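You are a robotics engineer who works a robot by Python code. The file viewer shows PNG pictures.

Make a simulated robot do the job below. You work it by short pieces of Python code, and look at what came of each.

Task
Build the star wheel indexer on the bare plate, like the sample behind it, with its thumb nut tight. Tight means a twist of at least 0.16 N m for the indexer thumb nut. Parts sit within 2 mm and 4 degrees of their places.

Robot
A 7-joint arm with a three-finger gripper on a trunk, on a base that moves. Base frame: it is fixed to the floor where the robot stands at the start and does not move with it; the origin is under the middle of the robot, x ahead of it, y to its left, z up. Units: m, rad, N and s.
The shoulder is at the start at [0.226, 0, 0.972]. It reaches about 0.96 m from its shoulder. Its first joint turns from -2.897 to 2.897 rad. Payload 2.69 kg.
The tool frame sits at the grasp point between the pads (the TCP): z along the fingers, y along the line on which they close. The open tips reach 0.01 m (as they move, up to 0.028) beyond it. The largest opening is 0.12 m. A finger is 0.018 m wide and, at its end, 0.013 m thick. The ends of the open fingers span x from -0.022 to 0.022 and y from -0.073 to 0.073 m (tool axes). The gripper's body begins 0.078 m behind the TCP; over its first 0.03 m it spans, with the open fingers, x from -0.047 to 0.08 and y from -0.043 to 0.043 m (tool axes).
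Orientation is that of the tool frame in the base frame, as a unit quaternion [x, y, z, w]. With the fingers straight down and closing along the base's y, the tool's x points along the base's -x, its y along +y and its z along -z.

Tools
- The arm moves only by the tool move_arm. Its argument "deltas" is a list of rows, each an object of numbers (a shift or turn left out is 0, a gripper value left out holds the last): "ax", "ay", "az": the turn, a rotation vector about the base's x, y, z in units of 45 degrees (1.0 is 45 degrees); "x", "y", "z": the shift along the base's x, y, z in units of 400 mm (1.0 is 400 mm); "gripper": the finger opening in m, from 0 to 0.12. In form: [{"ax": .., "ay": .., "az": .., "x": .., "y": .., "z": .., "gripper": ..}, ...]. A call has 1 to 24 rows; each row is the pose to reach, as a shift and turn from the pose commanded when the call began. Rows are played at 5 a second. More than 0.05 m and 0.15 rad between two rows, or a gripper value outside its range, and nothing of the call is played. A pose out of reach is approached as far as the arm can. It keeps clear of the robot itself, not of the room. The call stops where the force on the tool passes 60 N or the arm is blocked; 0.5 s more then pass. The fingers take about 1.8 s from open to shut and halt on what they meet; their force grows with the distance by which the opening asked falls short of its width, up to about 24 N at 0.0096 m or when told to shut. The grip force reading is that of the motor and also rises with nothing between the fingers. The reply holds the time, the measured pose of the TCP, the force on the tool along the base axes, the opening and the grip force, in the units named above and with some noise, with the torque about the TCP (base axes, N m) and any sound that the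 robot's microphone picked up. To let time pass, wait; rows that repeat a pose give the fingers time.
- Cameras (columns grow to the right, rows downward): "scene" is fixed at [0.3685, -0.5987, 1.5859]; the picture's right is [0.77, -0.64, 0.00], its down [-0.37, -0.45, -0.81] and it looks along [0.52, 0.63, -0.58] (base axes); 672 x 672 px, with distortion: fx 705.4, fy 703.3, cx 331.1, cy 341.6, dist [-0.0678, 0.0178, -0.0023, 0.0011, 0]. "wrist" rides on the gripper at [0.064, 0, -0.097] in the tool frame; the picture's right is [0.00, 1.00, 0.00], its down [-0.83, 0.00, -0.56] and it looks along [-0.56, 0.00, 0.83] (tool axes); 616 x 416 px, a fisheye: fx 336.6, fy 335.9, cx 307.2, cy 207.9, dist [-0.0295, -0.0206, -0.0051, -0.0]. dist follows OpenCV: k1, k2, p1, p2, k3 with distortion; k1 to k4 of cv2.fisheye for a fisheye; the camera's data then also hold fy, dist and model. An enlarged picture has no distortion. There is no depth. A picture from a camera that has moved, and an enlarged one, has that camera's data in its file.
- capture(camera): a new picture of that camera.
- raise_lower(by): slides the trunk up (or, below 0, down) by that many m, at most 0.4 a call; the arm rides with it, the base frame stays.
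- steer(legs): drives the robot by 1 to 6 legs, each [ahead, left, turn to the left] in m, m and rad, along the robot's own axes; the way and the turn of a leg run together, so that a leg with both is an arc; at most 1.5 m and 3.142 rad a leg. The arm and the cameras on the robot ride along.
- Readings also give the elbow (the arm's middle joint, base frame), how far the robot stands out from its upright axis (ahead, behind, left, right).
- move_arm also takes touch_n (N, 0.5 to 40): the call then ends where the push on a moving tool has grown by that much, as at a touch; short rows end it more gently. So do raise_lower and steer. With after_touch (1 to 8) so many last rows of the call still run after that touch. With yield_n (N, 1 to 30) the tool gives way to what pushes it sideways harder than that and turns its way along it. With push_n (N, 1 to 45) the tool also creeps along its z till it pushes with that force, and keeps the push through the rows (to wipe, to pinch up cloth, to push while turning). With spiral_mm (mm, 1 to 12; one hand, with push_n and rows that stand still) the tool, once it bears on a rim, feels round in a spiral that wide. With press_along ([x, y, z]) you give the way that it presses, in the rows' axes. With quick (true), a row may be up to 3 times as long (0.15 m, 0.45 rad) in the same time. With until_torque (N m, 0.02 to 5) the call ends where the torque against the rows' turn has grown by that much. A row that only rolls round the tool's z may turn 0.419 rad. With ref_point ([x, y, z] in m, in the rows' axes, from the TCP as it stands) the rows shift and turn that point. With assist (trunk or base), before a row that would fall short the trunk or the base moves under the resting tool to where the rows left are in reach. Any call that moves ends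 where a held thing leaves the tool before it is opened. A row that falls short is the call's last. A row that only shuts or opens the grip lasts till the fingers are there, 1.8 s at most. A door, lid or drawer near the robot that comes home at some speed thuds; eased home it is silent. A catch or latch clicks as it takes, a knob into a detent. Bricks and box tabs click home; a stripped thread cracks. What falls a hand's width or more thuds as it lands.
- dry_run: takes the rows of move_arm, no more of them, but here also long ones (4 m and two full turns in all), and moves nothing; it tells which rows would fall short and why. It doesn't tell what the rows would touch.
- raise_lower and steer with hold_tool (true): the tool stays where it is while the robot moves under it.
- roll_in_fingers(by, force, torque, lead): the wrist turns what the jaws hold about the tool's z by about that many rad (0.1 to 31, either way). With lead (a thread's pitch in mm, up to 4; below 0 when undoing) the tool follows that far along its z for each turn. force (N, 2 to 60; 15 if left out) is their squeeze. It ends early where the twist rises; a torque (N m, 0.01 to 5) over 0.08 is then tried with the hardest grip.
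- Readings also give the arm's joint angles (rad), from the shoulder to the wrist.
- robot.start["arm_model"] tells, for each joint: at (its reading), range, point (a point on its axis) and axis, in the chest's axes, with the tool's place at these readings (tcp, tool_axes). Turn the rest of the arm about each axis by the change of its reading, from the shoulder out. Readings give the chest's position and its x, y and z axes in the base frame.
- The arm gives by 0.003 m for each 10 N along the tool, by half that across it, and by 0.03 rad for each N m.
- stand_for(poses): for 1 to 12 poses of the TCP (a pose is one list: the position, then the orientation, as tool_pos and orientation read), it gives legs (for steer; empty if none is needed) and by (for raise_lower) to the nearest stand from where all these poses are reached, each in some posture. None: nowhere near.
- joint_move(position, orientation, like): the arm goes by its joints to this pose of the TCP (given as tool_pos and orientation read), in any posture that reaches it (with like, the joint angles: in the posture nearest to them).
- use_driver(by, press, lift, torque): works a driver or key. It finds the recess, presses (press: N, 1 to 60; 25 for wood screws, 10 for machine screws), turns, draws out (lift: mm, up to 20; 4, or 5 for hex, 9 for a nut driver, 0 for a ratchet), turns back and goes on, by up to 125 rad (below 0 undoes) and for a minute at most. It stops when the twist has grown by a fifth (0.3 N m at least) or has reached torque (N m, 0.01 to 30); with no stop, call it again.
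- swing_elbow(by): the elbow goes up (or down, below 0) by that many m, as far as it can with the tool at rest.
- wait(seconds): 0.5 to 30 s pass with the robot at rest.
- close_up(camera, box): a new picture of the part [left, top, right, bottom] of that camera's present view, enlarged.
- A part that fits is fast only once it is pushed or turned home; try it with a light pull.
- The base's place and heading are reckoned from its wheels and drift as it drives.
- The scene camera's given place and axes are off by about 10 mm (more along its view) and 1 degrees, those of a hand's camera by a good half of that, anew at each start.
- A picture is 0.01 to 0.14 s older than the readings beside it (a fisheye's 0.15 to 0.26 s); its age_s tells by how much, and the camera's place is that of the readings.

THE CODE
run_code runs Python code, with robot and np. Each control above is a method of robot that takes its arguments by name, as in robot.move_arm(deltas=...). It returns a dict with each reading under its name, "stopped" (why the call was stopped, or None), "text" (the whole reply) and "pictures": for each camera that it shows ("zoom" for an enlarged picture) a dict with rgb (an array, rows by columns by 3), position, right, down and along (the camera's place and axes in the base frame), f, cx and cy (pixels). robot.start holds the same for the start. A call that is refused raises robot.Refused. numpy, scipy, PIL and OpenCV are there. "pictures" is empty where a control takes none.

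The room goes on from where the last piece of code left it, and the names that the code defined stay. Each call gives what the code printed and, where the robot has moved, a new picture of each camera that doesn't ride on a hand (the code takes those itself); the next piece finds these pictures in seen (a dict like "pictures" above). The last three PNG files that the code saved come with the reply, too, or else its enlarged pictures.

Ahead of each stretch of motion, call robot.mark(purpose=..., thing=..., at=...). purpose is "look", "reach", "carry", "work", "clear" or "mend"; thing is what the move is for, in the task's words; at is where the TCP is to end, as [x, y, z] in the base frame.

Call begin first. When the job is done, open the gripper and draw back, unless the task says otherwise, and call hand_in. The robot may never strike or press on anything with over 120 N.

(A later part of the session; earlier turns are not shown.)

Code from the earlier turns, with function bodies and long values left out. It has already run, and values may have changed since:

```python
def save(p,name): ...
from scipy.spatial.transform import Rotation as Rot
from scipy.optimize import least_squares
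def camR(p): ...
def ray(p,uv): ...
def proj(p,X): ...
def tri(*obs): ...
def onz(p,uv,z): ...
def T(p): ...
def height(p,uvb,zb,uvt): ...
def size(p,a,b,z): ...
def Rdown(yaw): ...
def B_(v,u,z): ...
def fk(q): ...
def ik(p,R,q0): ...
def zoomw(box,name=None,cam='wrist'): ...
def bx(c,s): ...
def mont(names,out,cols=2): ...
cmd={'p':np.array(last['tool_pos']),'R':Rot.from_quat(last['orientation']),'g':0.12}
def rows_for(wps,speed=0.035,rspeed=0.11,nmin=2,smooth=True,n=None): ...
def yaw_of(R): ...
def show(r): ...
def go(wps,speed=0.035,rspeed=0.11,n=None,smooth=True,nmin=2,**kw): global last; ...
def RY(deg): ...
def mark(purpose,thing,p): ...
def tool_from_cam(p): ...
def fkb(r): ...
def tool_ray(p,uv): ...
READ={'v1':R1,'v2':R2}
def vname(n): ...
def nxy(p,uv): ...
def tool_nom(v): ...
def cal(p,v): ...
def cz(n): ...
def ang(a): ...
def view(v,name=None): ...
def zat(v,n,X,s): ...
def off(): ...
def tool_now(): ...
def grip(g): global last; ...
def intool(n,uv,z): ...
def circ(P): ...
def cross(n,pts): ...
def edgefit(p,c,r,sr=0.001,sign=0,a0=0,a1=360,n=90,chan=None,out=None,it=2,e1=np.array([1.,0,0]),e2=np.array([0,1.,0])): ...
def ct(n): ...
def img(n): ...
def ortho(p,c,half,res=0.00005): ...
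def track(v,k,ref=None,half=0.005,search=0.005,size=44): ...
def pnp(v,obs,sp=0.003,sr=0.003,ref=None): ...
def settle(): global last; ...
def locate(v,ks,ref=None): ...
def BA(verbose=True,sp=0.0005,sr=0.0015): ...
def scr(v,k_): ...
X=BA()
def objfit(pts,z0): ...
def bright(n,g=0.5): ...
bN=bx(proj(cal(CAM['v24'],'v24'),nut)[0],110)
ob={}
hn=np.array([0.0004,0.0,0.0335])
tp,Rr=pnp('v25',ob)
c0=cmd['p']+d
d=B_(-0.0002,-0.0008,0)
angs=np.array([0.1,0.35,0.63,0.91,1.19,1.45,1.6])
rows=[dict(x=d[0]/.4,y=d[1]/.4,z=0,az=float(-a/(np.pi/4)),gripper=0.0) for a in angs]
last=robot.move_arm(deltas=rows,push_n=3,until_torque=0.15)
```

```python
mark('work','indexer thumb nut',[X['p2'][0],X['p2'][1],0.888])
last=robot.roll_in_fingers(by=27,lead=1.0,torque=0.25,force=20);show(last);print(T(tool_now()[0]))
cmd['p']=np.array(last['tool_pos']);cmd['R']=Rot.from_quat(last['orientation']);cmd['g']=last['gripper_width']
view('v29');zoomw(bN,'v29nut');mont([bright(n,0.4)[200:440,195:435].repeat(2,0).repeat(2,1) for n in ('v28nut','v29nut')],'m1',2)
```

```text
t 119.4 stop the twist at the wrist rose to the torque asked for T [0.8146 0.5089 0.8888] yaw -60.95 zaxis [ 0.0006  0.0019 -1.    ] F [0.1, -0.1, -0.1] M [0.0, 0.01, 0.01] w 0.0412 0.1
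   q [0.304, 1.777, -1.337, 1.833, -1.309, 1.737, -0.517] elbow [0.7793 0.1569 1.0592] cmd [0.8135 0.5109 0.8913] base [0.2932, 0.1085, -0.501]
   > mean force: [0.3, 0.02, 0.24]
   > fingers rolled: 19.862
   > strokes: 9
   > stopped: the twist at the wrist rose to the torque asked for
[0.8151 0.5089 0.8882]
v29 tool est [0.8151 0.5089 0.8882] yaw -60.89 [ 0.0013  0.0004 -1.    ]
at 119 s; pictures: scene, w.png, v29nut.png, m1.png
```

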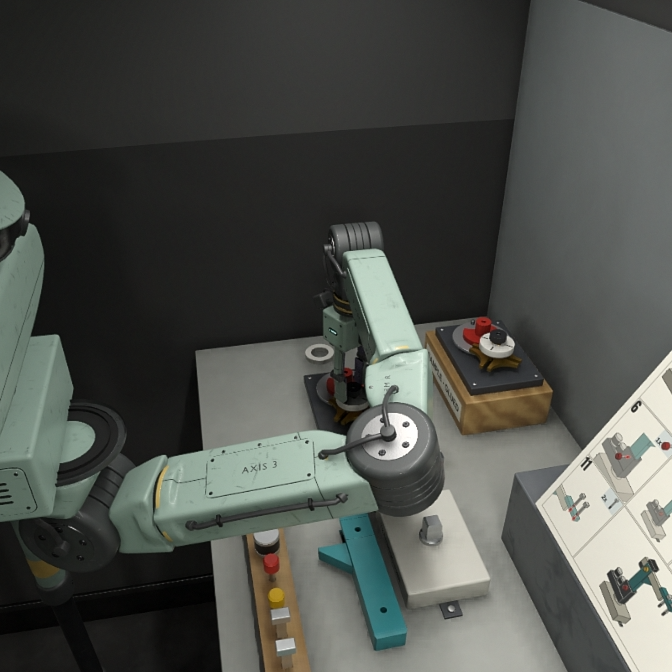

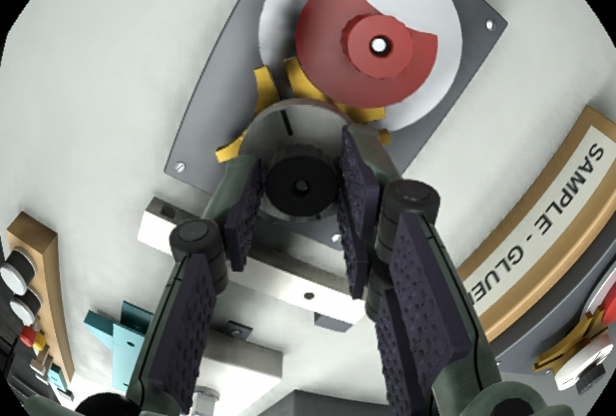

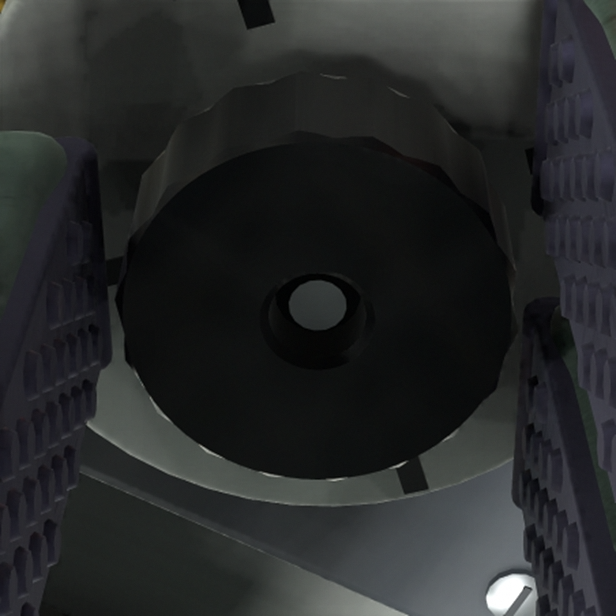

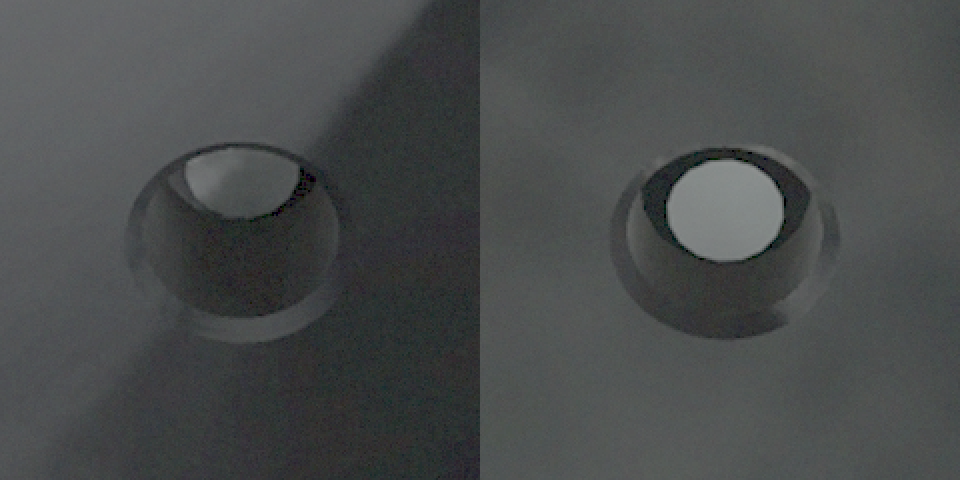

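```python
tgt=B_(0.68,0.53,1.0)
mark('clear','indexer thumb nut',tgt)
r=go([(cmd['p']+[0,0,0.032],None,0.05),(B_(0.775,0.515,0.965),RY(-45),0.075),(tgt,RY(-10),0.11)],speed=0.03)
settle();view('v30');zat('v30','build',(X['c1']+X['c2'])/2+[0,0,0.015],230);zat('v30','sample',B_(1.054,0.54,0.905),150)
zoomw([295,340,415,460],'s30',cam='scene')
```

```text
t 121.9 stop None T [0.6804 0.5312 0.9999] yaw -9.81 zaxis [ 0.0079  0.0013 -1.    ] F [-1.0, 0.1, -0.6] M [-0.02, 0.04, -0.01] w 0.1092 0.1
   q [0.168, 1.916, -1.073, 1.934, -1.056, 1.876, -1.051] elbow [0.7678 0.2021 1.1128] cmd [0.68 0.53 1.  ] base [0.2932, 0.1085, -0.501]
t 122.4 stop None T [0.6808 0.531  0.9999] yaw -9.81 zaxis [ 0.0039  0.0006 -1.    ] F [0.1, 0.2, -0.6] M [0.02, -0.03, -0.02] w 0.1092 0.1
   q [0.169, 1.915, -1.073, 1.934, -1.056, 1.876, -1.051] elbow [0.7678 0.2021 1.1128] cmd [0.68 0.53 1.  ] base [0.2932, 0.1085, -0.501]
   > mean force: [0.24, -0.23, 0.34]
v30 tool est [0.6809 0.5309 0.9999] yaw -9.78 [ 0.006   0.0018 -1.    ]
at 122 s; pictures: scene, v30build.png, v30sample.png, s30.png
```

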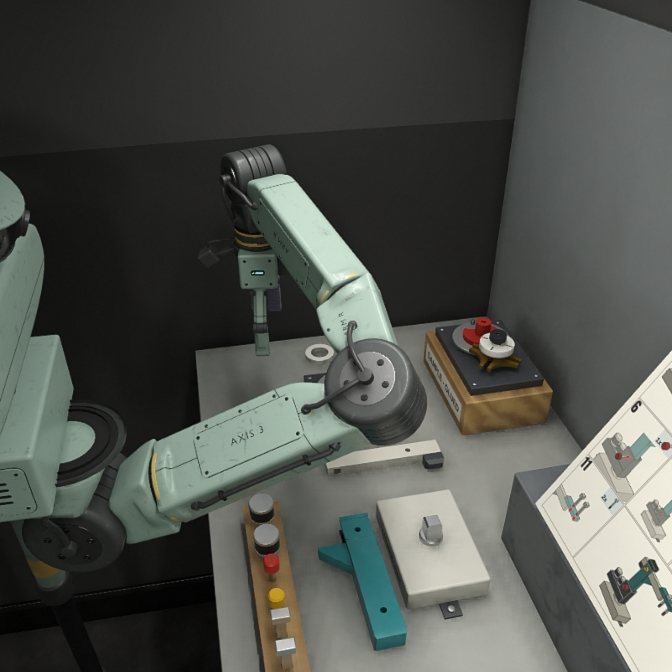

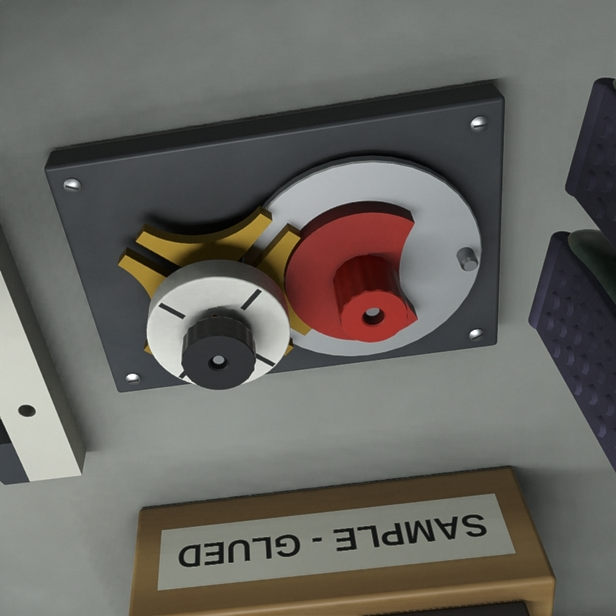

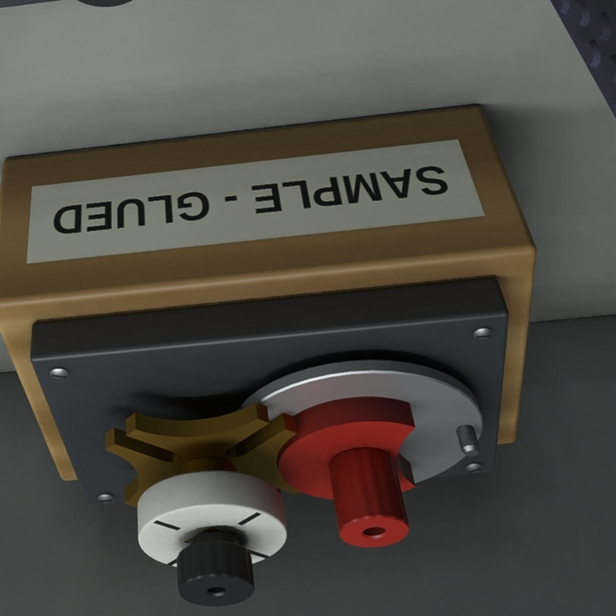

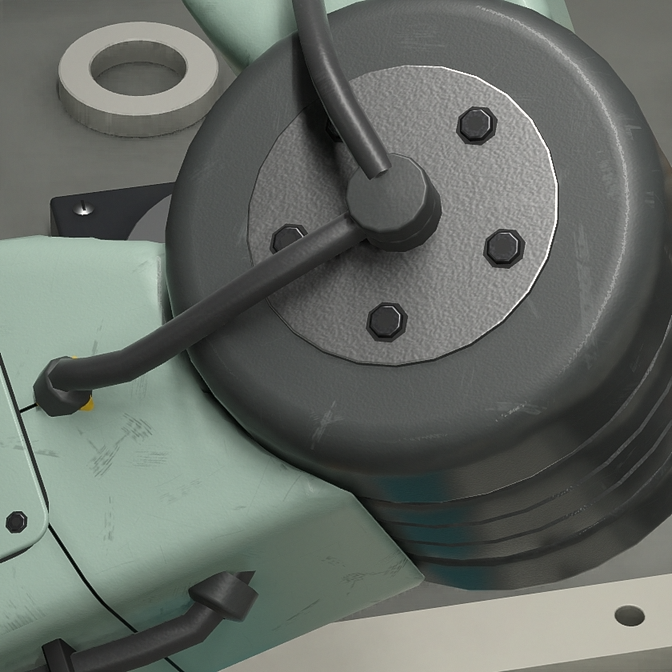

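```python
def platecam(n,uvs):
    M=np.array([B_(-.053,-.08,0),B_(-.053,.08,0),B_(.053,-.08,0),B_(.053,.08,0)]);p=cz(n)
    def mk(x):q=dict(p);q['position']=p['position']-x;return q
    s=least_squares(lambda x:(proj(mk(x),M)-uvs).ravel(),onz(p,np.mean(uvs,0),0.85));print(n,T(s.x),np.abs(s.fun).max().round(1));return mk(s.x)
def zaxis(p,uv,c):
    o,d=ray(p,uv);t=((c-o)[:2]@d[:2])/(d[:2]@d[:2]);q=o+t*d;return round(q[2]*1e3,1),round(np.linalg.norm((q-c)[:2])*1e3,1)
A1,A2=B_(0,.03,0),B_(0,-.03,0)
for n,sc_,nu,kn,pi_,tks,st in [('v30build',[(72,185),(479,123),(132.5,377.5),(476.5,334)],(219,361.5),(373,317),(470,264),[(160,302),(260,290.5)],[(117.5,263),(136,239),(272,220),(300,237)]),('v30sample',[(59,373),(483,333),(105,497),(473.5,467)],(216,590.5),(374,532),(471,450),[(154.5,521.5),(260,513.5)],[(106,443),(126,426),(269,420),(298,431)])]:
    p=platecam(n,np.array(sc_));print(' nut top',zaxis(p,nu,A2),'knob top',zaxis(p,kn,A1),'pin',round(ang(onz(p,pi_,0.016)-A1),1))
    print(' ticks',[(round(ang(onz(p,t_,0.039)-A2),1),round(np.linalg.norm((onz(p,t_,0.039)-A2)[:2])*1e3,1)) for t_ in tks])
    print(' star',[(round(ang(onz(p,t_,0.0152)-A2),1),round(np.linalg.norm((onz(p,t_,0.0152)-A2)[:2])*1e3,1)) for t_ in st])
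zat('v30','nut',X['p2']-[0,0,0.015],90);zat('v30','snut',X['snut']-[0,0,0.012],60)
```

```text
v30build [0.8148 0.5391 0.8149] 0.5
 nut top (np.float64(55.4), np.float64(0.4)) knob top (np.float64(41.8), np.float64(0.3)) pin 88.6
 ticks [(np.float64(-134.5), np.float64(26.6)), (np.float64(132.7), np.float64(26.0))]
 star [(np.float64(-122.0), np.float64(43.6)), (np.float64(-140.8), np.float64(42.7)), (np.float64(140.5), np.float64(42.4)), (np.float64(122.0), np.float64(43.4))]
v30sample [1.0551 0.5389 0.8854] 0.6
 nut top (np.float64(55.7), np.float64(0.1)) knob top (np.float64(41.2), np.float64(0.1)) pin 89.1
 ticks [(np.float64(-132.3), np.float64(26.3)), (np.float64(131.5), np.float64(26.0))]
 star [(np.float64(-128.2), np.float64(45.5)), (np.float64(-146.7), np.float64(47.6)), (np.float64(141.7), np.float64(44.2)), (np.float64(123.0), np.float64(44.8))]
at 122 s; pictures: v30nut.png, v30snut.png
```

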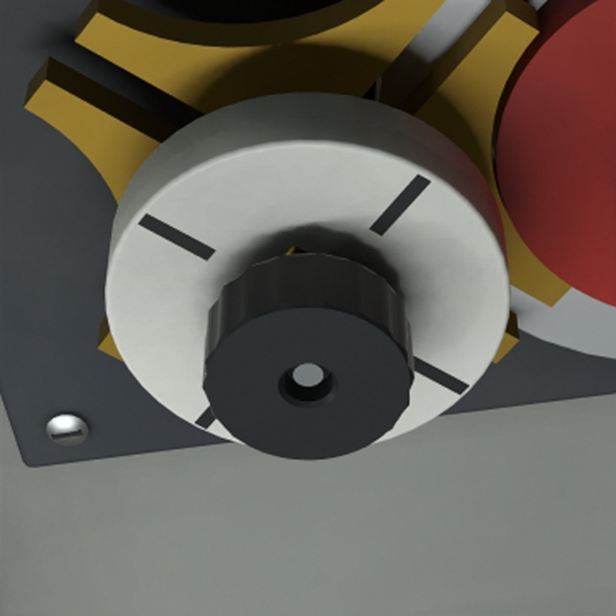

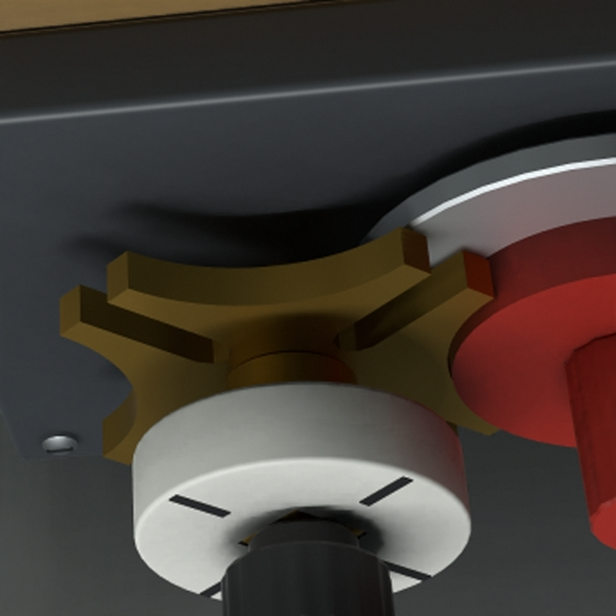

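```python
p=cz('v30snut');p['position']=p['position']-B_(1.0551,0.5389,0.8854)
print([(round(ang(onz(p,t_,0.0152)-A2),1),round(np.linalg.norm((onz(p,t_,0.0152)-A2)[:2])*1e3,1)) for t_ in [(61,334),(108,303),(430,268),(494,295)]])
print([round(ang(onz(p,t_,0.039)-A2),1) for t_ in [(172,497),(409,479)]])
p=cz('v30nut');p['position']=p['position']-B_(0.8148,0.5391,0.8149)
print([round(ang(onz(p,t_,0.039)-A2),1) for t_ in [(141,218),(425,178)]])
```

```text
[(np.float64(-122.3), np.float64(43.5)), (np.float64(-140.0), np.float64(42.3)), (np.float64(141.8), np.float64(44.0)), (np.float64(122.5), np.float64(43.9))]
[np.float64(-132.7), np.float64(132.2)]
[np.float64(-132.4), np.float64(133.4)]
at 122 s; pictures: none, as the robot has not moved
```

Request:
hand_in()

```text
Handed in.
```

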